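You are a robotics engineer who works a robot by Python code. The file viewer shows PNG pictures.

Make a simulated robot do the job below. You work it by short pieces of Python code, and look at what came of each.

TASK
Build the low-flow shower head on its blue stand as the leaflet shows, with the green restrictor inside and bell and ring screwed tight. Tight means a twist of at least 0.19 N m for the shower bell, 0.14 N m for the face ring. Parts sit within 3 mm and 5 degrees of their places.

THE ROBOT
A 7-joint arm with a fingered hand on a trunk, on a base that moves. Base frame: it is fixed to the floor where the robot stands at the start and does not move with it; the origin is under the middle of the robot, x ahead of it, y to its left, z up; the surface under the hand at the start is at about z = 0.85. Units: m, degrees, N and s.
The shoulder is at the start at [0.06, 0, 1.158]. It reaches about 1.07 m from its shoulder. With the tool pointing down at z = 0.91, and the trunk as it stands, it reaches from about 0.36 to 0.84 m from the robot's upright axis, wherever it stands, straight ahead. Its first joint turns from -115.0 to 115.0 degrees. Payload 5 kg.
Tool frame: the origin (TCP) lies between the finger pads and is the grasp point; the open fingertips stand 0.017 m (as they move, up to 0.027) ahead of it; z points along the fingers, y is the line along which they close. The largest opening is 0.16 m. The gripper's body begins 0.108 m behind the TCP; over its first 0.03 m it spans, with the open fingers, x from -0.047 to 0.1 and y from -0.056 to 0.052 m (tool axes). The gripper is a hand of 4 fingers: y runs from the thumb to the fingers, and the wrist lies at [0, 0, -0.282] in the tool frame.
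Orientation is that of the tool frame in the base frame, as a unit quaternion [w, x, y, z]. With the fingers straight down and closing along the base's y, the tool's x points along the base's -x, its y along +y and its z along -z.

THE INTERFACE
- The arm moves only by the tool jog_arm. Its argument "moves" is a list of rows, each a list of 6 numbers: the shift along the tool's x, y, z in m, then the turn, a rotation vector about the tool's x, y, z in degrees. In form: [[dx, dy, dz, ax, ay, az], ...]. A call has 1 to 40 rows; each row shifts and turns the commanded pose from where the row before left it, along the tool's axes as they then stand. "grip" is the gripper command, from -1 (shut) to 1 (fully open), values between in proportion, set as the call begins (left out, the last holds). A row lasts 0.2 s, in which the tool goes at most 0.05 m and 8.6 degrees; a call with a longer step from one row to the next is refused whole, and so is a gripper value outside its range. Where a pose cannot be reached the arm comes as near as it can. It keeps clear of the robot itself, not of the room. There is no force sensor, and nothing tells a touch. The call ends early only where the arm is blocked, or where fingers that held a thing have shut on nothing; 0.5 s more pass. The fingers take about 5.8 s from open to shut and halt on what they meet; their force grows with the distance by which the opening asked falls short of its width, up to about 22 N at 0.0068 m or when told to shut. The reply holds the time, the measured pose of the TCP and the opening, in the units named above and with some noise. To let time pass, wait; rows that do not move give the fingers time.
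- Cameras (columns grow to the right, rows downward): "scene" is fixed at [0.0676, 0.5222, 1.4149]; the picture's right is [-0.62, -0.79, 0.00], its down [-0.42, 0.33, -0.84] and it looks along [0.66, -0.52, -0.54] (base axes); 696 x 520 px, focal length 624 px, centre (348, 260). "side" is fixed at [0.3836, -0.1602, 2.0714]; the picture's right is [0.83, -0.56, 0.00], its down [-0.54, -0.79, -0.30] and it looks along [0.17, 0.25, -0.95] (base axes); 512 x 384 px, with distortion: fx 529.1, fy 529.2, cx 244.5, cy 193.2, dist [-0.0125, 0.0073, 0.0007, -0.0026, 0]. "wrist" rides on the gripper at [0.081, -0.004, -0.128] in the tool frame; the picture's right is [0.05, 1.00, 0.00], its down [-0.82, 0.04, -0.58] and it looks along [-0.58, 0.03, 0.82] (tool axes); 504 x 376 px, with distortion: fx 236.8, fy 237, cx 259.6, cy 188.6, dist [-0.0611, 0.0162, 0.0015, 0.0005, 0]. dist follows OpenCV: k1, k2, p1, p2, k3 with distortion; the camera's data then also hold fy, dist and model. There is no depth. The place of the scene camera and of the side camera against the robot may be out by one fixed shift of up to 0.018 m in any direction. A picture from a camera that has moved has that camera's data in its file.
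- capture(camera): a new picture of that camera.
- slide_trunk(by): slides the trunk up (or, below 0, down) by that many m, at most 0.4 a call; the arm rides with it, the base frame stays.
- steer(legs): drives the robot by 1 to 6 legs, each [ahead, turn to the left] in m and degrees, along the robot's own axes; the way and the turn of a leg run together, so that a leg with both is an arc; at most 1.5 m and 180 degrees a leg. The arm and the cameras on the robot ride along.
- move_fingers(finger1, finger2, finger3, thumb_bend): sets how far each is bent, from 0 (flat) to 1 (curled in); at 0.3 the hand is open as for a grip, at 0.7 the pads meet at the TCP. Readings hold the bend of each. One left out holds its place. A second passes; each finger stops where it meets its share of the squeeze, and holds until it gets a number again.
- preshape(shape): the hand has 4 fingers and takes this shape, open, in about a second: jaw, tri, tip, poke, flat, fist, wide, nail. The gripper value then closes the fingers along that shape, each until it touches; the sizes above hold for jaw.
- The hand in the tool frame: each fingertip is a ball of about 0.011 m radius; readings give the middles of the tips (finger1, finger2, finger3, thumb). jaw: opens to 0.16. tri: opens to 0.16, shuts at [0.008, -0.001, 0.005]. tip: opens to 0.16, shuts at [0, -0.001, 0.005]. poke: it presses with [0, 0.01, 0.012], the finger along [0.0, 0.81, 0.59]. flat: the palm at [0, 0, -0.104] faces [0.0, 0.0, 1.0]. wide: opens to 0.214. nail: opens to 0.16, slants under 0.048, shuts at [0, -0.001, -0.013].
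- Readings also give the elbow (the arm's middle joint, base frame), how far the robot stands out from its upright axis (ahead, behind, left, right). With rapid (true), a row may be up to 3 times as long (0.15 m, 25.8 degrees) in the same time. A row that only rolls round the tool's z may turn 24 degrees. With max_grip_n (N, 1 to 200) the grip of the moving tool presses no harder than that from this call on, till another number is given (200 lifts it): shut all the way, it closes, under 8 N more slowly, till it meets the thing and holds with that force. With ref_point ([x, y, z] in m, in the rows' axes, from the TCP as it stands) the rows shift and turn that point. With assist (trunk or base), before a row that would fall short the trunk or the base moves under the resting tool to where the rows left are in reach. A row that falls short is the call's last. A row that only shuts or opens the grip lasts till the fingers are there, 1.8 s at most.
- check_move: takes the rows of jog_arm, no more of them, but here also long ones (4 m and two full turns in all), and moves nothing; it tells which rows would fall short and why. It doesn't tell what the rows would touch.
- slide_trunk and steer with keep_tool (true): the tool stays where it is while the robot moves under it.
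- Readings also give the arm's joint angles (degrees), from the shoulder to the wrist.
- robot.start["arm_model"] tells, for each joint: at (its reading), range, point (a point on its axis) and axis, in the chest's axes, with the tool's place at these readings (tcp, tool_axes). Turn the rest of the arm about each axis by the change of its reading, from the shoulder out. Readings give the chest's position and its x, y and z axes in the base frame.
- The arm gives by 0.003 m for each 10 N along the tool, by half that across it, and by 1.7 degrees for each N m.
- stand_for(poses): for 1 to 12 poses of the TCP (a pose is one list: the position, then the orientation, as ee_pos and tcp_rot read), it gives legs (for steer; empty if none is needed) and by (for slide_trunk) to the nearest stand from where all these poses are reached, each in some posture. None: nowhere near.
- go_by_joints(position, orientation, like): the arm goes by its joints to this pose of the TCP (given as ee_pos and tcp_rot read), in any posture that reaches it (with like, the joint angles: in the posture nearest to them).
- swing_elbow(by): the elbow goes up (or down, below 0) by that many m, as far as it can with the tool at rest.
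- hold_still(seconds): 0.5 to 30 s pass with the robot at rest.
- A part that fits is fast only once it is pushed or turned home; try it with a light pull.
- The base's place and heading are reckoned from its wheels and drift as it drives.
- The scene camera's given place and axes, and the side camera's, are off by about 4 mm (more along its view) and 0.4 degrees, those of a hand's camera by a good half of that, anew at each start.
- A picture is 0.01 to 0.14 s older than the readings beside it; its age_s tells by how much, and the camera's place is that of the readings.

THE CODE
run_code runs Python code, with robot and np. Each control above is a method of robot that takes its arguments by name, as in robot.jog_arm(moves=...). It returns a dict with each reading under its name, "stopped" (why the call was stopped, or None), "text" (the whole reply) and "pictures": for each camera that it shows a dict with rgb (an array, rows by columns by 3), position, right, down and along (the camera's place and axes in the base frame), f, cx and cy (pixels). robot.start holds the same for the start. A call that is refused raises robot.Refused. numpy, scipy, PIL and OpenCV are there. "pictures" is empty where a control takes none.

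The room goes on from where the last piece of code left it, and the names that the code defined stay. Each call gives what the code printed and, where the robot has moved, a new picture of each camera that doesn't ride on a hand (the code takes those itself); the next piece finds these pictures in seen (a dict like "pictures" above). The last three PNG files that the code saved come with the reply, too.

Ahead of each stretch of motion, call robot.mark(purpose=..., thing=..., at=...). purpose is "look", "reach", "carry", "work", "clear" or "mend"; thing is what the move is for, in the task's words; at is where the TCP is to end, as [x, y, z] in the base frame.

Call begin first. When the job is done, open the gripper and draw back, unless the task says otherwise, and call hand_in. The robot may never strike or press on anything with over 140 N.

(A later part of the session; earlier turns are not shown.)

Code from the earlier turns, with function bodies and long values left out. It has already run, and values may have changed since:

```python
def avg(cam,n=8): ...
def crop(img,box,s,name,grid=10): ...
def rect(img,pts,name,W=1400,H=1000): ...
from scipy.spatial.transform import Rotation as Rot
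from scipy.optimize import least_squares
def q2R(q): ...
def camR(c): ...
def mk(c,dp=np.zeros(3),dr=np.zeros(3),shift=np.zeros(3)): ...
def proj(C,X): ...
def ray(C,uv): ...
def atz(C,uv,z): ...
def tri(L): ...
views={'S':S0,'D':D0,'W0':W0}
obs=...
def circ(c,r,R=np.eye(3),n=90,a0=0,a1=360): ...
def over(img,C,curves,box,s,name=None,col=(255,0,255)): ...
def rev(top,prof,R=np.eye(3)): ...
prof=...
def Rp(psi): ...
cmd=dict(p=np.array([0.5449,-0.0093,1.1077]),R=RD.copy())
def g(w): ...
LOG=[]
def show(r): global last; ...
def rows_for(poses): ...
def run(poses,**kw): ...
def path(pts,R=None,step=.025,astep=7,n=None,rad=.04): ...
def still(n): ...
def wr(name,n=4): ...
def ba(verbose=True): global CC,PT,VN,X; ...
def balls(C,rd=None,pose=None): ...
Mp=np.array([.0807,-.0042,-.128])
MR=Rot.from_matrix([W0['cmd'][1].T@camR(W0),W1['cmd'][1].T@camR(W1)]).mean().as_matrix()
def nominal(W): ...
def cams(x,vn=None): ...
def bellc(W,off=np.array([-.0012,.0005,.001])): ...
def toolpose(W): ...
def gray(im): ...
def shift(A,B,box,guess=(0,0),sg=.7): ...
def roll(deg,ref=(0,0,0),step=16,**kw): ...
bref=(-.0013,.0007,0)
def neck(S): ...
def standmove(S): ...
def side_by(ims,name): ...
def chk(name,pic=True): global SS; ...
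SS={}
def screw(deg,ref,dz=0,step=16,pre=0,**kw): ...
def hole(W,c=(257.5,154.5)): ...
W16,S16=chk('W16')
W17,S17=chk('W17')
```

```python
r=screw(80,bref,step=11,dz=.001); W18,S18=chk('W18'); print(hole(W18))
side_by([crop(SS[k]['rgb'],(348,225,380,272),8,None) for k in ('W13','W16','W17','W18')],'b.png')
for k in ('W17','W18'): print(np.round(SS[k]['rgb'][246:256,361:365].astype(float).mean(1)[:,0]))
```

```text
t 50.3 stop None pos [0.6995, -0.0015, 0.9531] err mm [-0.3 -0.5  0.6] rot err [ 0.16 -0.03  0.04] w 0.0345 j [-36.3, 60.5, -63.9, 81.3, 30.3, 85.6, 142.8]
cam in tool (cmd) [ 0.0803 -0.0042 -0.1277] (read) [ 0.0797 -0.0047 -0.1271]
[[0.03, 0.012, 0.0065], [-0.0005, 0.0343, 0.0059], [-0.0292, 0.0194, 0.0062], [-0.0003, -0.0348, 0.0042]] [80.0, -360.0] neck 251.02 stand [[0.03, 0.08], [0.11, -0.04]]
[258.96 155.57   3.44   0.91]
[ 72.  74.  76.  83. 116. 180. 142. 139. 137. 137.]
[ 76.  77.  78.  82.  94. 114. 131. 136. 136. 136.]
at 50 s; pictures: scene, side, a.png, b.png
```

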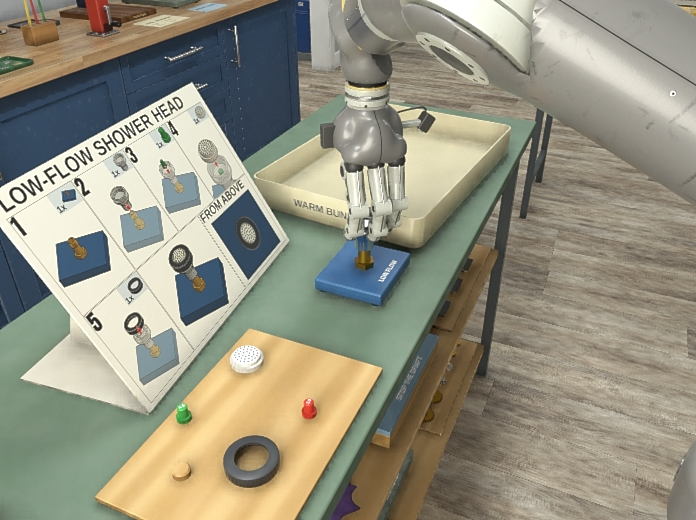

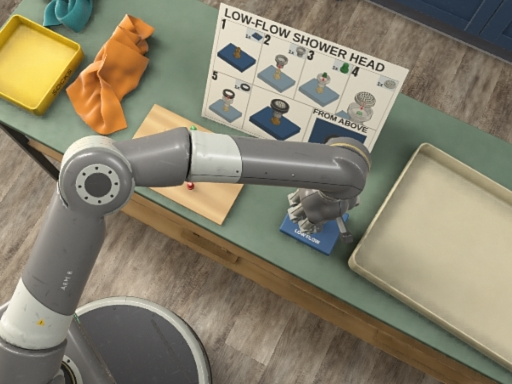

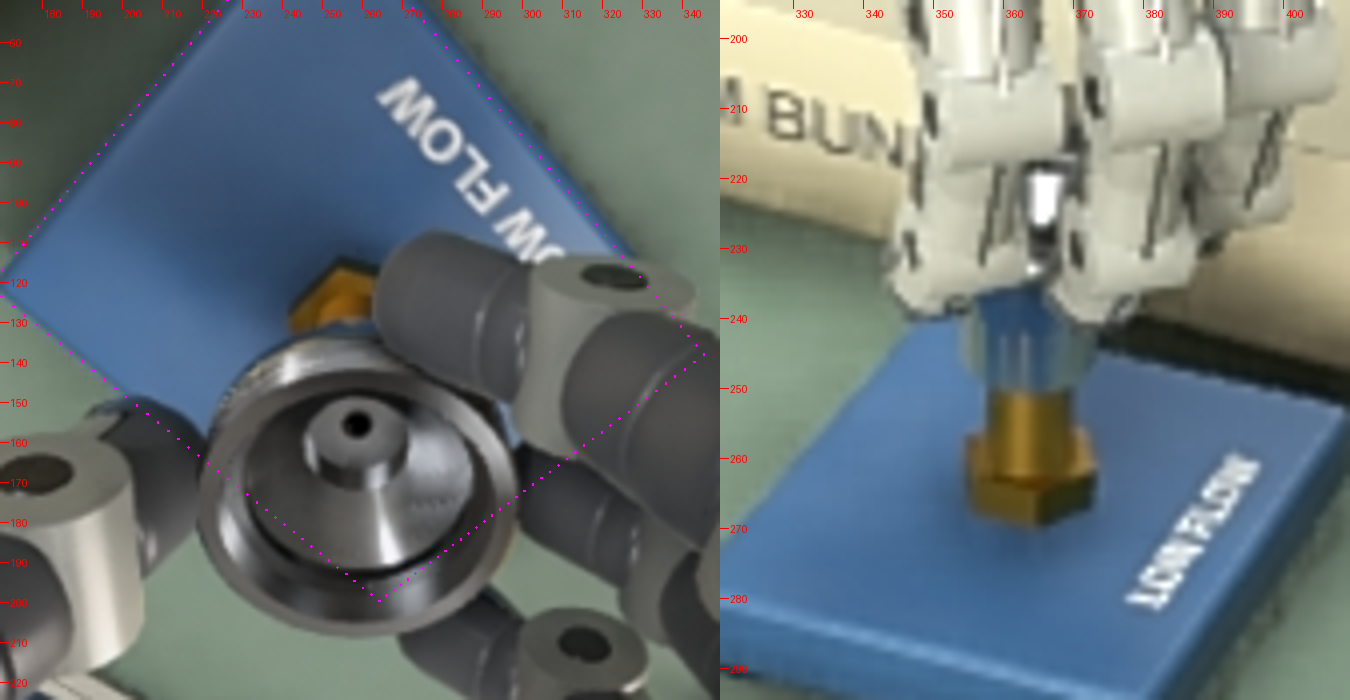

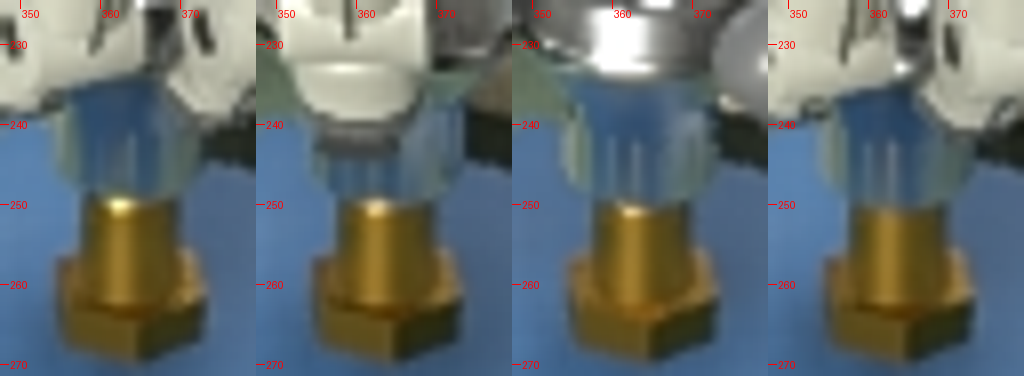

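```python
r=screw(-345,bref,step=23.6,pre=1,dz=-.001,grip=g(.066))
r=run(still(1),grip=-1,max_grip_n=10)
W19,S19=chk('W19',False); print(hole(W19))
r=screw(60,bref,dz=.0015,step=11); W20,S20=chk('W20'); print(hole(W20))
side_by([crop(SS[k]['rgb'],(348,225,380,272),8,None) for k in ('W18','W19','W20')],'b.png')
```

```text
t 55.0 stop None pos [0.7, -0.0007, 0.9535] err mm [0.6 0.3 0. ] rot err [ 0.11 -0.2  -0.18] w 0.0668 j [11.7, 43.4, 17.7, 81.1, -32.8, 67.5, -154.6]
t 57.5 stop None pos [0.6995, -0.0009, 0.9531] err mm [ 0.1  0.1 -0.4] rot err [-0.05 -0.15  0.33] w 0.0365 j [11.7, 43.3, 17.6, 81.2, -32.6, 67.4, -154.2]
cam in tool (cmd) [ 0.0814 -0.0044 -0.1288] (read) [ 0.0812 -0.0047 -0.1294]
[[0.0298, 0.0148, 0.0062], [0.0, 0.0351, 0.0057], [-0.0309, 0.0192, 0.0058], [-0.0001, -0.0351, 0.0042]] [360.0, -20.0] neck 251.03 stand [[0.04, 0.13], [0.01, -0.05]]
[258.44 154.97   3.72   0.83]
t 59.1 stop None pos [0.6973, 0.0004, 0.9522] err mm [-0.9  0.5  0.2] rot err [-0.11  0.   -0.3 ] w 0.0344 j [2.9, 42.2, 4.3, 81.4, -21.5, 66.4, -101.3]
cam in tool (cmd) [ 0.0811 -0.0056 -0.1287] (read) [ 0.0801 -0.0053 -0.1285]
[[0.0305, 0.0112, 0.0062], [0.0, 0.0351, 0.0057], [-0.0309, 0.0192, 0.0058], [-0.0001, -0.0351, 0.0042]] [360.0, -80.0] neck 251.15 stand [[0.2, -0.03], [0.18, 0.06]]
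[259.4  156.11   3.4    0.89]
at 59 s; pictures: scene, side, a.png, b.png
```

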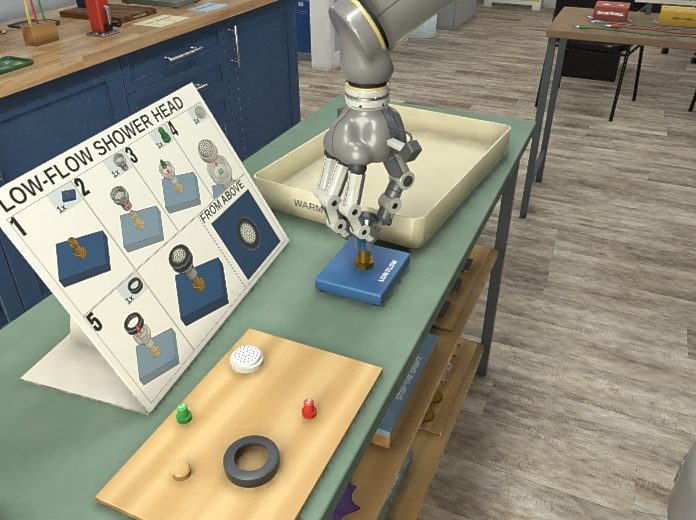

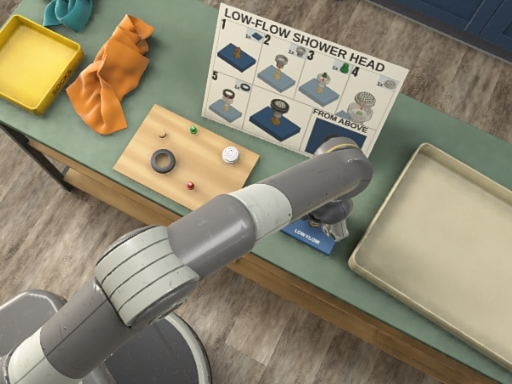

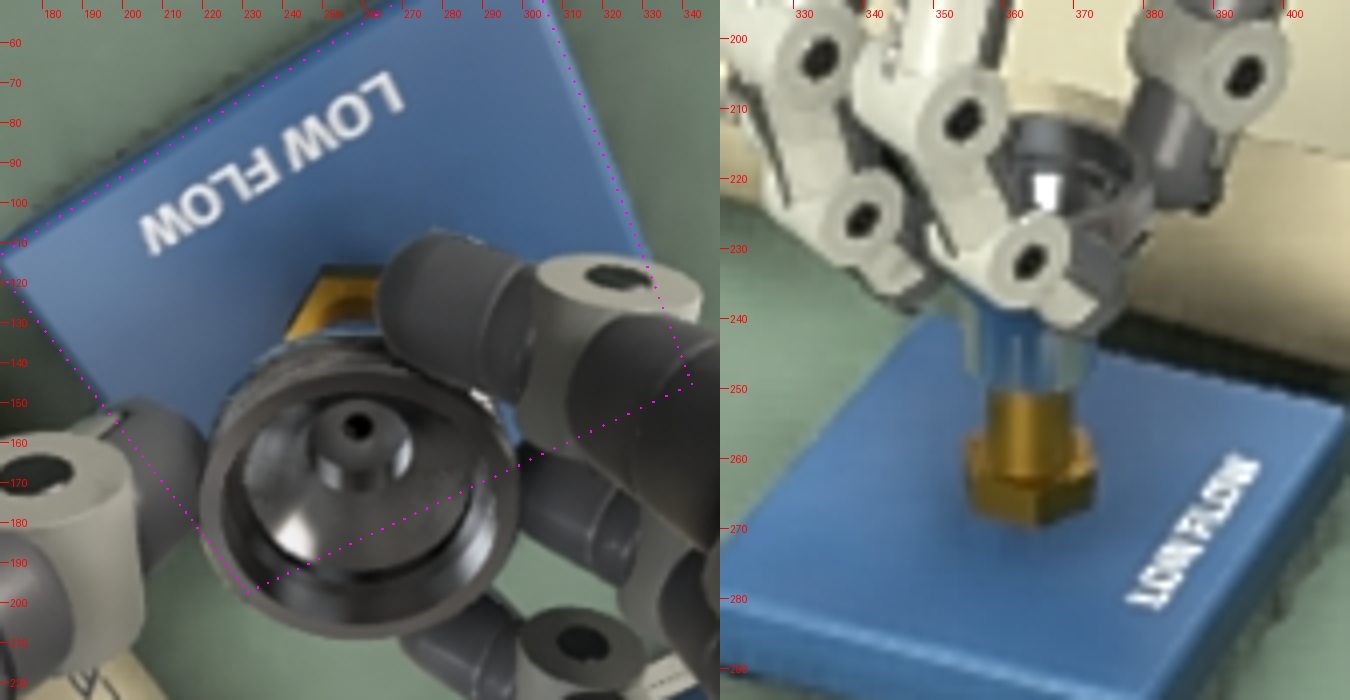

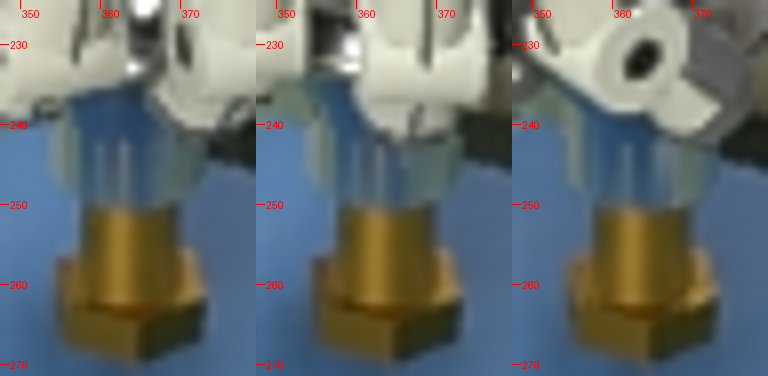

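```python
r=screw(21,bref,step=4.2,pre=1,grip=-1,max_grip_n=15); W21,S21=chk('W21'); print(hole(W21))
side_by([crop(SS[k]['rgb'],(348,225,380,272),10,None) for k in ('W19','W20','W21')],'b.png')
AM=robot.start['arm_model']
def fk(j):
    R=np.eye(3);t=np.zeros(3)
    for a,a0,p,ax in zip(j,AM['at'],AM['point'],AM['axis']):
        ax=np.array(ax)/np.linalg.norm(ax);Ri=Rot.from_rotvec(ax*np.radians(a-a0)).as_matrix();ti=np.array(p)-Ri@np.array(p)
        t=R@ti+t;R=R@Ri
    return R@np.array(AM['tcp'])+t,R@np.array(AM['tool_axes']).T
for p,R,rd in LOG[-18:]:
    pf,Rf=fk(rd['joint angles']); print(rd['t'],np.round(Rot.from_matrix(R.T@Rf).as_rotvec(degrees=True)[2],2),np.round(Rot.from_matrix(R.T@q2R(rd['tcp_rot'])).as_rotvec(degrees=True)[2],2),np.round((pf+[0,0,1.1575]-p)*1e3,1))
print([(k,round(Rot.from_matrix(views[k]['cmd'][1].T@camR(views[k])@MR.T).as_rotvec(degrees=True)[2],2)) for k in views if k[0]=='W'])
```

```text
t 60.7 stop None pos [0.6973, -0.001, 0.9522] err mm [-0.8 -1.4  0.2] rot err [ 0.27  0.17 -0.82] w 0.0339 j [-0.1, 42.1, -0.1, 81.4, -18.2, 66.5, -83.0]
cam in tool (cmd) [ 0.0806 -0.0065 -0.1291] (read) [ 0.081  -0.0044 -0.1286]
[[0.0297, 0.0095, 0.0048], [0.0, 0.0351, 0.0057], [-0.0299, 0.0195, 0.0069], [0.0008, -0.0339, 0.0032]] [340.0, -110.0] neck 251.09 stand [[0.13, -0.06], [-0.02, 0.02]]
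[260.21 149.19   2.86   0.01]
15.4 0.03 0.08 [ 0.2 -0.2 -0.3]
16.1 -0.02 0.08 [ 0.2 -0.2  1.6]
18.4 0.17 0.11 [ 0.6 -0.9  1.8]
21.3 0.35 0.37 [ 0.5 -1.1  0.7]
25.8 -0.28 -0.28 [-0.2 -0.6 -0.4]
28.4 0.05 -0.03 [-0.7 -0.1 -1.6]
31.4 0.12 -0.03 [-0.3 -1.4  0.9]
33.9 0.12 0.11 [ 0.2 -0.4 -0.2]
38.6 -0.47 -0.44 [ 0.8 -0.5 -0.3]
42.3 0.04 -0.03 [ 0.2 -1.1  0.1]
44.7 0.08 0.09 [ 0.3 -0.6  0.4]
46.8 0.02 0.08 [-0.2 -0.5  0.8]
48.4 0.18 0.13 [0.5 0.  0.5]
50.3 0.09 0.04 [-0.3 -0.8  0.6]
55.0 -0.24 -0.18 [ 0.8 -0.4 -0.1]
57.5 0.27 0.33 [ 0.6 -0.6  0.2]
59.1 -0.32 -0.3 [-0.4 -0.3  0. ]
60.7 -0.89 -0.82 [-0.8 -0.6  0.3]
[('W0', np.float64(-0.07)), ('W1', np.float64(0.07)), ('W2', np.float64(0.13)), ('W3', np.float64(-0.11)), ('W4', np.float64(0.03)), ('W5', np.float64(-0.07)), ('W6', np.float64(-0.15)), ('W7', np.float64(0.02)), ('W8', np.float64(0.13)), ('W9', np.float64(0.28)), ('W10', np.float64(-0.29)), ('W11', np.float64(0.06)), ('W12', np.float64(0.02)), ('W13', np.float64(0.0)), ('W14', np.float64(-0.07)), ('W15', np.float64(0.02)), ('W16', np.float64(-0.13)), ('W17', np.float64(0.2)), ('W18', np.float64(0.06)), ('W19', np.float64(0.24)), ('W20', np.float64(-0.42)), ('W21', np.float64(-0.86))]
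at 61 s; pictures: scene, side, a.png, b.png
```

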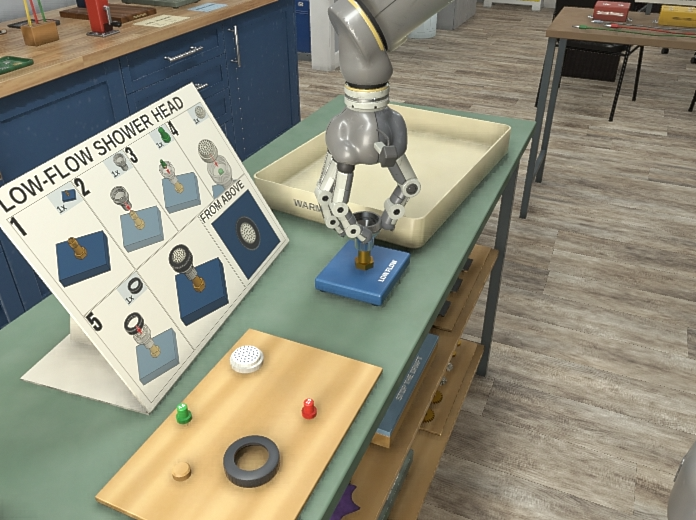

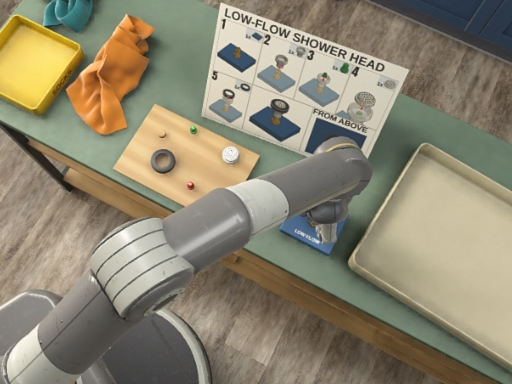

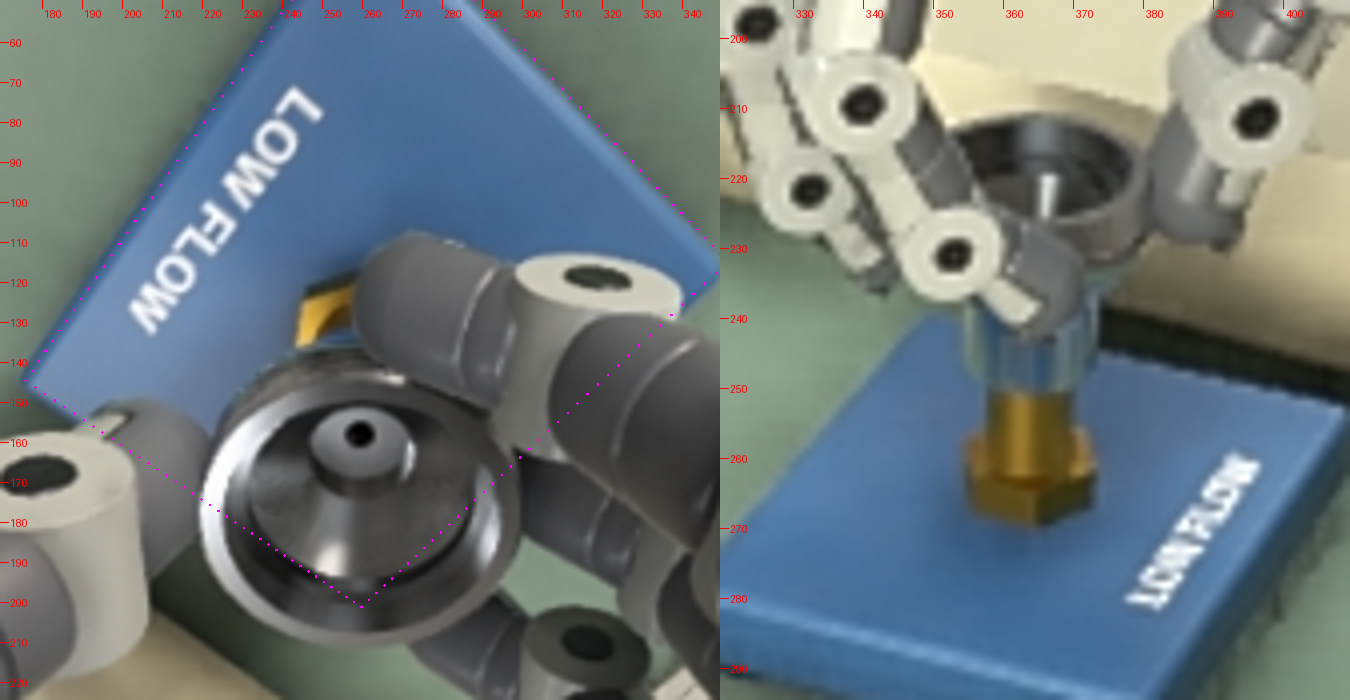

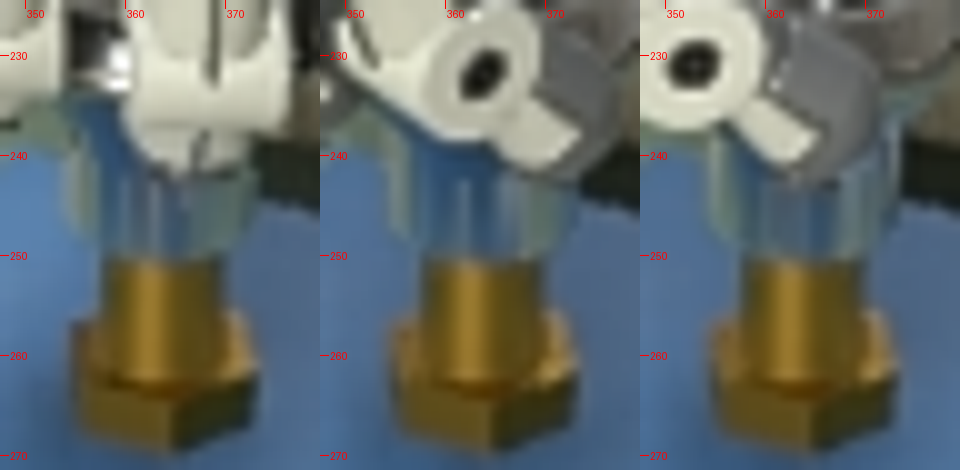

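```python
robot.mark(purpose='clear',thing='shower bell',at=[float(a) for a in cmd['p']])
r=robot.preshape(shape='nail'); show(r); print(r['text'])
W22,S22=chk('W22')
over(W22['rgb'],CC['W22'],rev([PT['nip'][0],PT['nip'][1],.9533],prof['bell']),(200,105,320,225),9,'b.png')
```

```text
t 61.6 stop None pos [0.6982, 0.0007, 0.9518] err mm [ 0.1  0.3 -0.2] rot err [0.05 0.22 0.02] w 0.1592 j [-0.1, 42.2, -0.2, 81.2, -18.0, 66.6, -82.4]
t: 61.6
ee_pos: [0.6982, 0.0007, 0.9518]
tcp_rot: [-0.002, 0.225, 0.974, 0.0]
width: 0.1592
shape: nail
bend: [0.04, 0.32, 0.11, 0.31]
fingertips: [[0.0296, 0.1218, -0.0122], [-0.0001, 0.087, 0.0083], [-0.03, 0.1156, -0.0068], [-0.0003, -0.0903, 0.0059]]
joint angles: [-0.1, 42.2, -0.2, 81.2, -18.0, 66.6, -82.4]
elbow: [0.3474, -0.0014, 1.4175]
trunk travel left (down, up): [-0.767, 0.223]
robot x, y, heading: [0.0004, -0.0038, 0.3]
stands out: [0.791, 0.302, 0.345, 0.345]
chest position: [-0.0007, 0.0006, 1.1578]
chest axes: [[1.0, 0.0001, -0.0001], [-0.0001, 1.0, 0.0], [0.0001, 0.0, 1.0]]
cam in tool (cmd) [ 0.0805 -0.0048 -0.1281] (read) [ 0.0809 -0.0052 -0.128 ]
[[0.0296, 0.1218, -0.0122], [-0.0001, 0.087, 0.0083], [-0.03, 0.1156, -0.0068], [-0.0003, -0.0903, 0.0059]] None neck 251.12 stand [[0.02, 0.01], [0.01, 0.03]]
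at 62 s; pictures: scene, side, a.png, b.png
```

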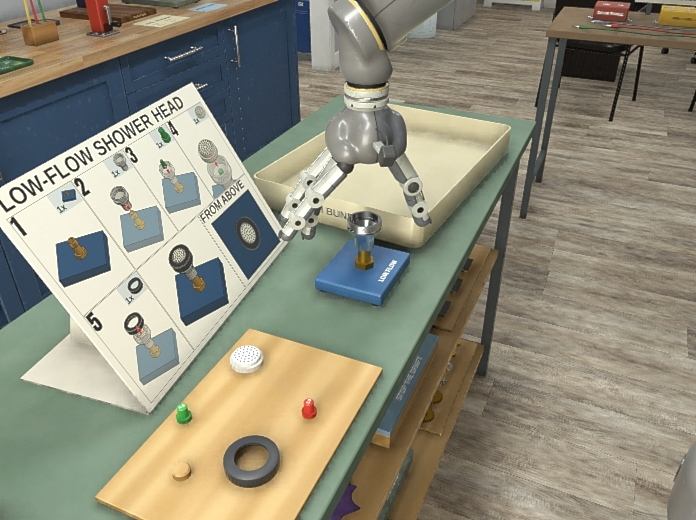

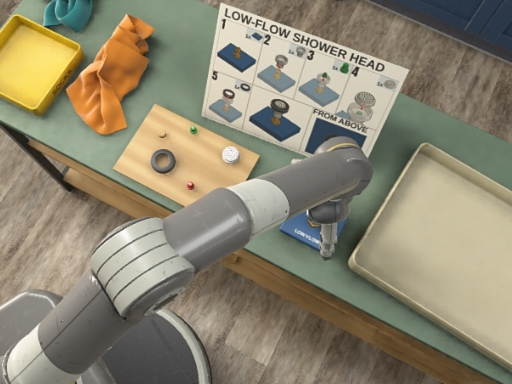

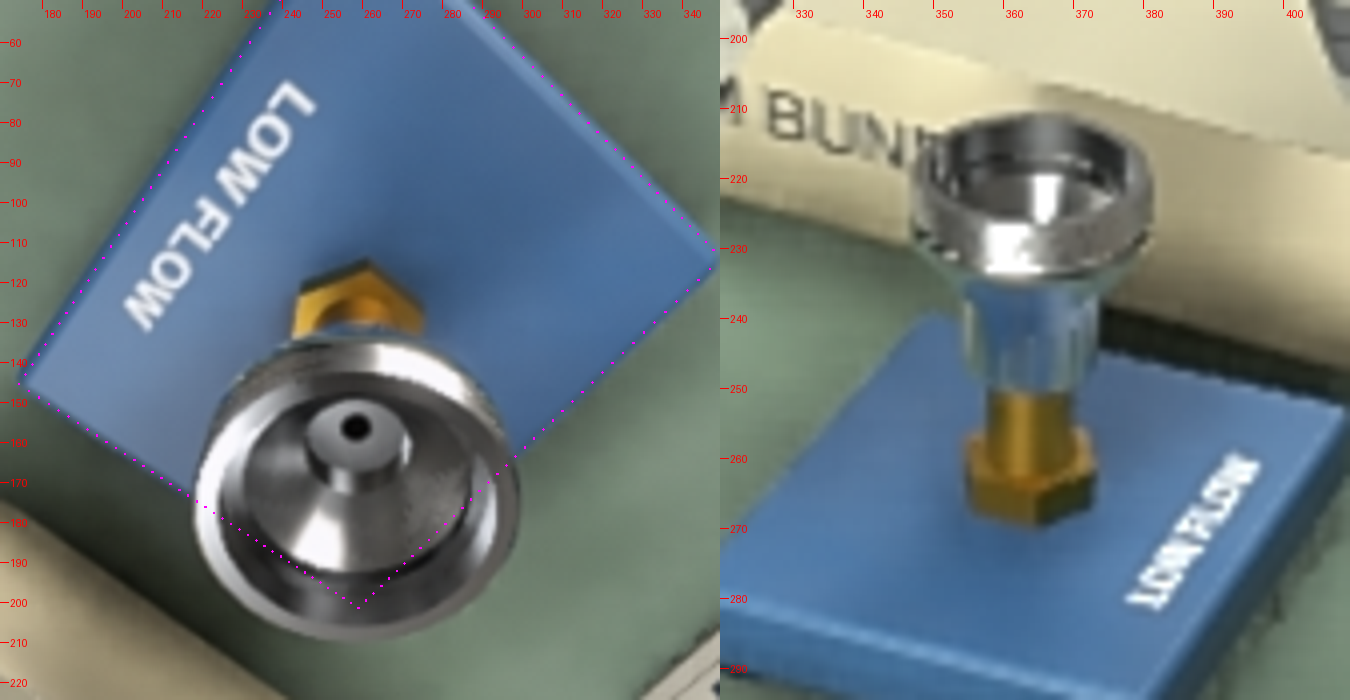

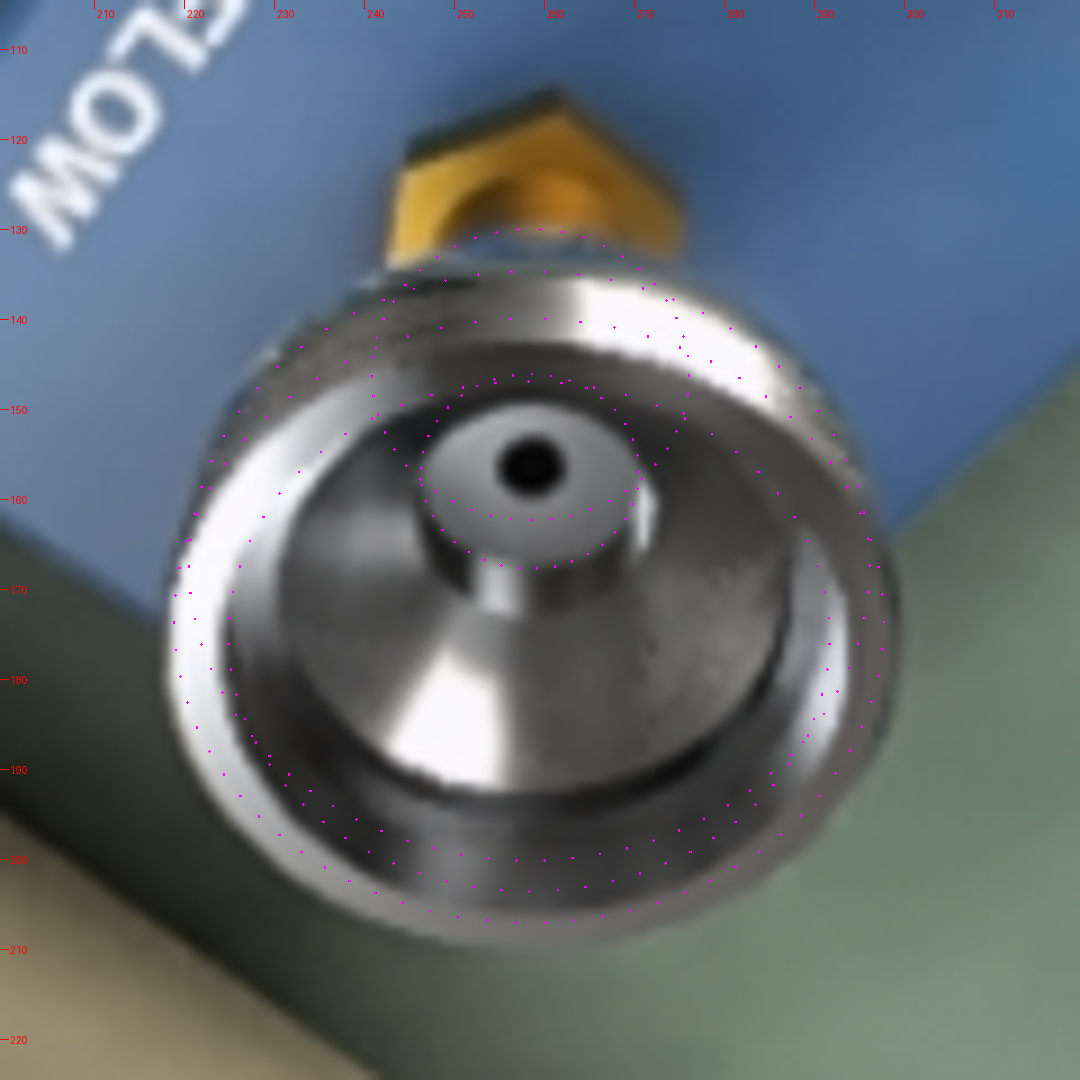

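```python
E=np.array([fk(rd['joint angles'])[0]+[0,0,1.1575]-np.array(rd['ee_pos']) for p,R,rd in LOG]); fo=-E.mean(0)+[0,0,1.1575]; print('fk-read',E.mean(0),E.std(0))
E2=np.array([fk(v['read']['joint angles'])[0]+fo-(v['position']-camR(v)@MR.T@Mp) for k,v in views.items() if k[0]=='W']); print('fk-cam',E2.mean(0),E2.std(0))
E3=np.array([np.array(v['read']['ee_pos'])-(v['position']-camR(v)@MR.T@Mp) for k,v in views.items() if k[0]=='W']); print('read-cam',E3.mean(0),E3.std(0))
print('mount',np.mean([q2R(v['read']['tcp_rot']).T@(v['position']-np.array(v['read']['ee_pos'])) for k,v in views.items() if k[0]=='W'],0))
def toolpose(W):
    wc=W.get('wc',.4)
    Rc=camR(W)@MR.T; Rr=q2R(W['read']['tcp_rot']); pf,Rf=fk(W['read']['joint angles'])
    R=Rot.from_matrix([W['cmd'][1],Rr,Rc,Rf]).mean(weights=[wc*2+1e-6,1,1,1]).as_matrix()
    p=(wc*W['cmd'][0]+.7*np.array(W['read']['ee_pos'])+.5*(W['position']-R@Mp)+(pf+fo))/(wc+2.2)
    return p,R
for k in [6,7,8,9,11,12,13,14,15,16,17,18,19,20,21]: views['W%d'%k]['wc']=0
for k,v in views.items(): v.pop('nom',None)
ba(False); print(PT['nip'],PT['green'],X[12:18])
turn={'W7':0,'W8':160,'W9':340,'W10':340,'W11':340,'W12':520,'W13':680,'W14':680,'W15':800,'W16':870,'W17':945,'W18':1025,'W19':1025,'W20':1075,'W22':1085}
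H={k:hole(views[k],(258.5,155.3))[:2] for k in turn}
f=lambda x:np.concatenate([proj(CC[k],x+[0,0,(1085-t)/360*.002])[0]-H[k] for k,t in turn.items()])
s=least_squares(f,[.7,0,.925],x_scale=.001); print(s.x,np.round(s.fun.reshape(-1,2).T,1))
ax=s.x[:2]
def c2(p): return (p[0]/9+199.5,p[1]/9+104.5)
E_={'rim out':[(535,342),(620,352),(700,385),(167,640),(535,950),(300,865),(760,872),(893,640)],'rim in':[(535,393),(400,425),(300,497),(222,640),(260,765),(380,880),(535,912),(700,868),(848,660)],'funnel':[(535,793),(400,765),(680,755),(788,580),(277,580)],'ptop':[(535,615),(657,505),(413,505)],'floor':[(535,568),(421,475),(643,475)]}
C=dict(CC['W22']); C['p']=C['p']+(s.x-atz(C,H['W22'],s.x[2]))
for n,L in E_.items():
    q=least_squares(lambda x:[np.linalg.norm(atz(C,c2(p),x[1])[:2]-ax)-x[0] for p in L],[.02,.95],x_scale=.001); print(n,q.x,np.round(q.fun*1e3,1))
over(S22['rgb'],CC['S'],rev([*PT['nip'][:2],.9533],prof['bell']),(335,200,395,275),12,'a.png')
```

```text
fk-read [-0.0002 -0.0003 -0.0002] [0.0006 0.0008 0.0005]
fk-cam [-0.      0.0001 -0.0001] [0.0008 0.0008 0.0007]
read-cam [-0.      0.0002 -0.0001] [0.001  0.0007 0.0007]
mount [ 0.0809 -0.0043 -0.1279]
[0.7003 0.0001 0.9196] [0.5946 0.3586 0.8803] [ 0.0013  0.0023 -0.0014 -0.0017  0.0018  0.0029]
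[0.6999 0.0001 0.9257] [[-0.4 -0.5  0.2  0.2  0.3 -0.  -0.1 -0.2 -0.7 -0.4 -0.7 -0.7  0.3 -1.5 -0.4]
 [ 0.  -0.5  0.6  0.5  1.   0.  -0.1 -0.6 -0.  -0.1 -0.5 -0.1 -0.4  0.5 -0.4]]
rim out [0.025  0.9567] [ 0.1  0.  -0.4  0.6  0.4 -0.6 -0.4  0.3]
rim in [0.0215 0.9571] [ 0.2 -0.2 -0.5  0.3 -0.3  0.1 -0.1 -0.2  0.6]
funnel [0.0191 0.9451] [-0.2  0.2  0.  -0.  -0. ]
ptop [0.0813 1.0828] [0. 0. 0.]
floor [0.0813 1.0828] [-0.  0.  0.]
at 62 s; pictures: a.png
```

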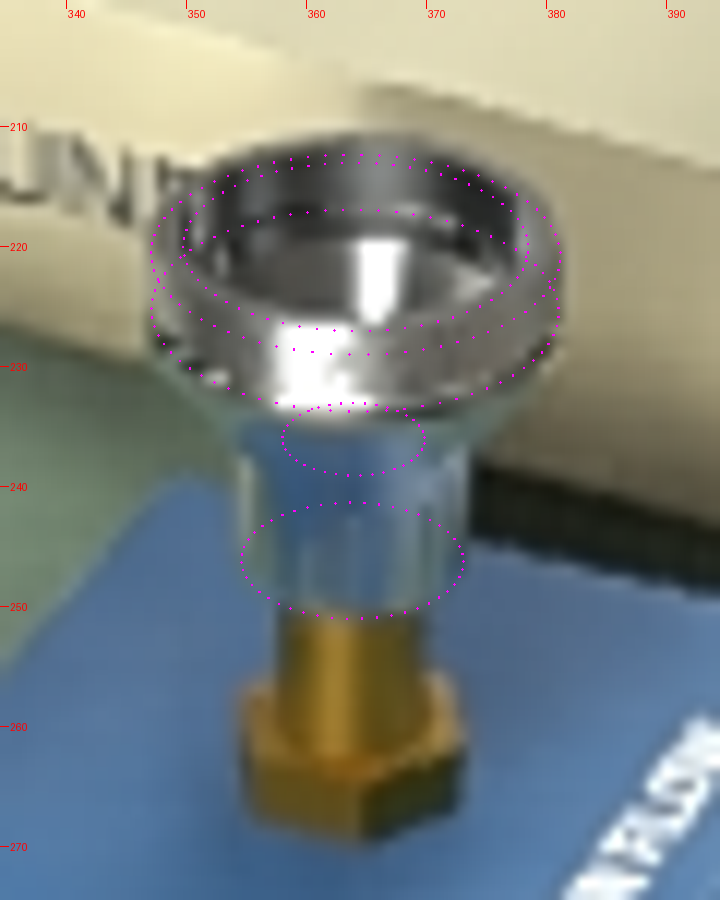

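```python
AX=np.array([.7000,.0001]); RIM=.9563
prof['bell']=[(.025,0),(.0215,0),(.0257,-.011),(.0191,-.0115),(.009,-.0306),(.009,-.024)]
robot.mark(purpose='reach',thing='green restrictor',at=[0.5946,0.3586,0.88])
p=cmd['p']
r=run(path([[p[0],p[1],1.03],[0.5946,0.3586,1.0],[0.5946,0.3586,.912]],Rp(-15),n=22,rad=.05),grip=g(.026)); print(r['text'])
W23=wr('W23');S23=avg('scene',6)
gc=rev(PT['green'],prof['green'])
over(W23['rgb'],CC['W23'],gc+balls(CC['W23'],pose=W23['tp']),(170,110,350,240),7,'a.png');over(S23['rgb'],CC['S'],gc+balls(CC['S'],pose=W23['tp']),(110,320,240,440),9,'b.png')
```

```text
t 66.6 stop None pos [0.5935, 0.3594, 0.912] err mm [-1.1  0.8  0. ] rot err [0.21 0.14 0.18] w 0.0261 j [-26.7, 46.5, 11.2, 80.8, -27.3, 63.1, -81.3]
t: 66.6
ee_pos: [0.5935, 0.3594, 0.912]
tcp_rot: [-0.001, -0.129, 0.992, -0.002]
width: 0.0261
shape: nail
bend: [0.01, 0.69, 0.02, 0.54]
fingertips: [[0.0297, 0.1258, -0.0147], [-0.0005, 0.0236, -0.0124], [-0.029, 0.1238, -0.0132], [-0.0001, -0.0259, -0.0146]]
joint angles: [-26.7, 46.5, 11.2, 80.8, -27.3, 63.1, -81.3]
elbow: [0.3334, 0.1449, 1.396]
joints allow a turn about the tool's z of: [330.0, -100.0]
trunk travel left (down, up): [-0.767, 0.223]
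robot x, y, heading: [0.0004, -0.0038, 0.3]
stands out: [0.655, 0.302, 0.503, 0.345]
chest position: [-0.0008, 0.0008, 1.1573]
chest axes: [[1.0, 0.0, 0.0], [0.0, 1.0, -0.0001], [0.0, 0.0001, 1.0]]
cam in tool (cmd) [ 0.0817 -0.0022 -0.1289] (read) [ 0.0811 -0.004  -0.1287]
at 67 s; pictures: scene, side, a.png, b.png
```

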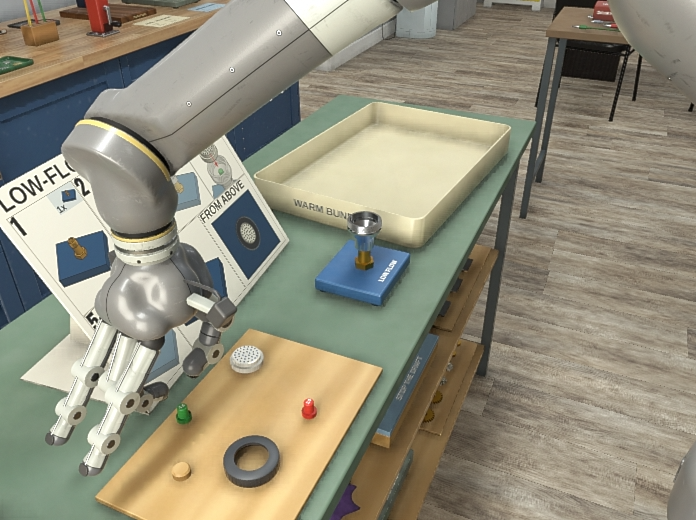

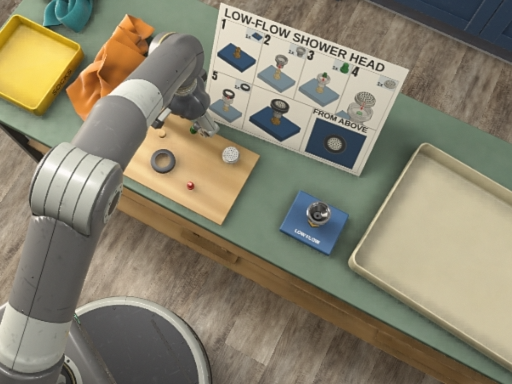

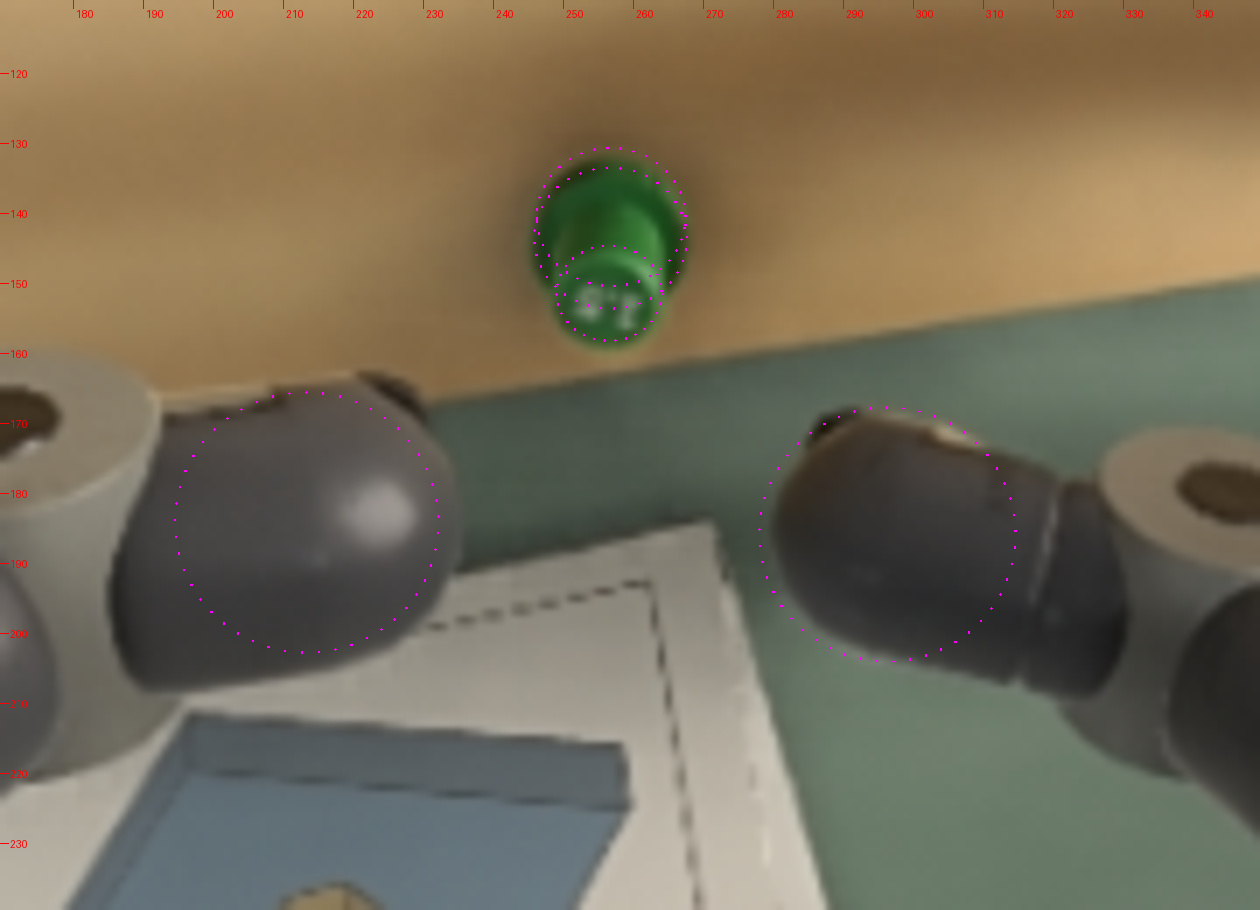

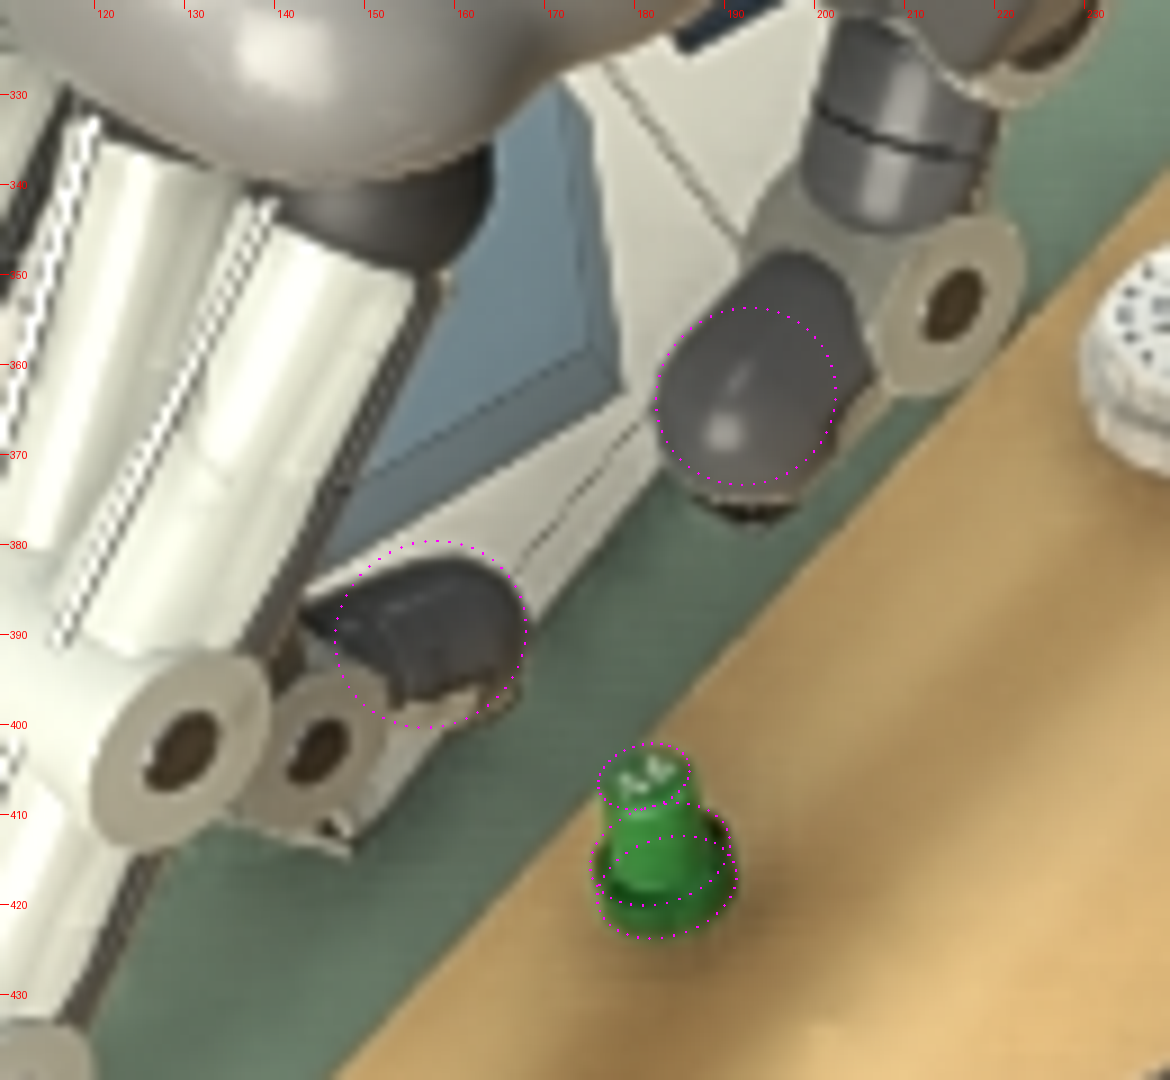

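```python
w_=lambda p:(p[0]/7+169.5,p[1]/7+109.5); s_=lambda p:(p[0]/9+109.5,p[1]/9+319.5)
p,R=W23['tp']; T=lambda X_:R.T@(X_-p)
print('thumb cap',T(tri([(CC['W23'],w_((8,415))),(CC['S'],s_((953,305)))])))
print('finger cap',T(tri([(CC['W23'],w_((1240,492))),(CC['S'],s_((323,750)))])))
def atx(C,uv,x):
    o=T(C['p']);d=R.T@ray(C,uv);return o+d*(x-o[0])/d[0]
for x in (0,.004,.006):
    print(x,'thumb nail W',[atx(CC['W23'],w_(q),x) for q in [(360,373),(400,380),(425,405)]],'finger nail W',[atx(CC['W23'],w_(q),x) for q in [(855,408),(825,414),(808,435)]])
print('thumb nail S',atx(CC['S'],s_((695,507)),-.006),atx(CC['S'],s_((750,520)),0),atx(CC['S'],s_((790,514)),.006))
print('finger nail S',atx(CC['S'],s_((521,690)),.004),atx(CC['S'],s_((505,712)),.006))
print('green',T(PT['green']),T(tri([(CC['W23'],w_((607,302))),(CC['S'],obs['green']['S'])])), 'tool-cmd',R.T@(p-cmd['p']))
im=np.clip((W23['rgb']/255.)**.55*255*1.2,0,255).astype(np.uint8)
crop(im,(140,130,380,240),6,'a.png')
```

```text
thumb cap [ 0.0147 -0.0473 -0.0223]
finger cap [ 0.0125  0.0483 -0.022 ]
0 thumb nail W [array([ 0.    , -0.0249,  0.0113]), array([ 0.    , -0.0209,  0.0102]), array([ 0.    , -0.0181,  0.0056])] finger nail W [array([0.    , 0.0232, 0.0084]), array([0.    , 0.0201, 0.007 ]), array([0.    , 0.0181, 0.003 ])]
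0.004 thumb nail W [array([ 0.004 , -0.0238,  0.0042]), array([ 0.004 , -0.02  ,  0.0032]), array([ 0.004 , -0.0173, -0.0012])] finger nail W [array([0.004 , 0.0219, 0.0015]), array([0.004 , 0.019 , 0.0001]), array([ 0.004 ,  0.0171, -0.0037])]
0.006 thumb nail W [array([ 0.006 , -0.0233,  0.0006]), array([ 0.006 , -0.0196, -0.0004]), array([ 0.006 , -0.0169, -0.0046])] finger nail W [array([ 0.006 ,  0.0212, -0.002 ]), array([ 0.006 ,  0.0184, -0.0033]), array([ 0.006 ,  0.0165, -0.0071])]
thumb nail S [-0.006  -0.0193  0.0026] [ 0.     -0.0229  0.0042] [ 0.006  -0.0248  0.0012]
finger nail S [0.004  0.0163 0.0001] [ 0.006   0.0202 -0.0006]
green [-0.0007 -0.0008  0.0321] [-0.0019 -0.0011  0.033 ] tool-cmd [ 0.0007  0.0009 -0.0004]
at 67 s; pictures: a.png
```

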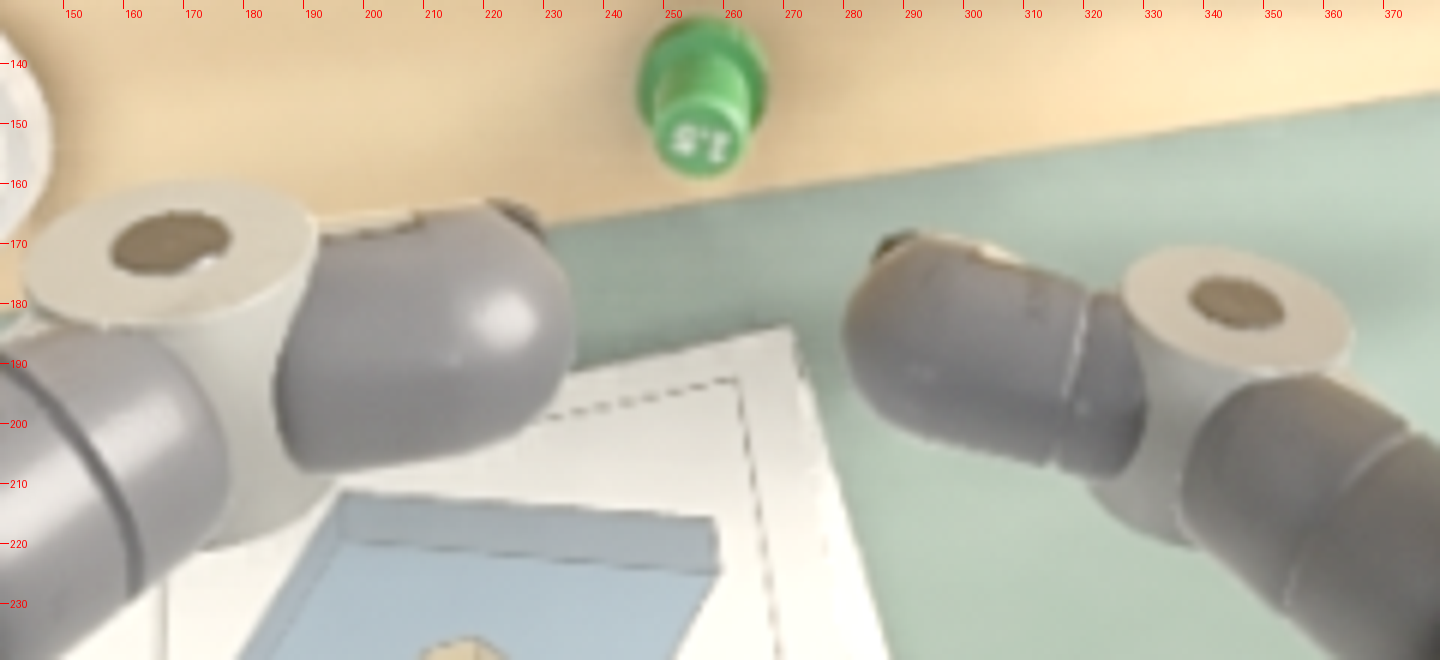

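```python
tg=cmd['p']+cmd['R']@np.array([-.0008,-.0005,0]); tg[2]=.8768
r=run(path([tg],n=4),grip=g(.020)); print(r['fingertips'])
W24=wr('W24');S24=avg('scene',6)
def bright(im,gm=.6): return np.clip((im/255.)**gm*255*1.05,0,255).astype(np.uint8)
def revT(top,pr,R=np.diag([1.,-1,-1])): return rev(top,pr,R)
over(bright(W24['rgb']),CC['T'],revT([0,0,-.0035],prof['green']),(205,135,315,215),11,'a.png');over(bright(S24['rgb']),CC['S'],gc+balls(CC['S'],pose=W24['tp']),(140,370,220,440),13,'b.png')
p,R=W24['tp'];print(R.T@(PT['green']-p))
```

```text
t 67.7 stop None pos [0.5952, 0.3582, 0.8778] err mm [-0.3 -0.1  1. ] rot err [0.11 0.01 0.41] w 0.0195 j [-26.6, 49.6, 11.1, 80.9, -26.9, 59.3, -79.8]
[[0.0305, 0.1253, -0.0159], [0.0004, 0.0203, -0.0124], [-0.0296, 0.121, -0.0111], [0.0, -0.0239, -0.014]]
cam in tool (cmd) [ 0.0803 -0.0049 -0.1277] (read) [ 0.08   -0.0057 -0.1267]
[ 0.0007  0.0007 -0.0031]
at 68 s; pictures: scene, side, a.png, b.png
```

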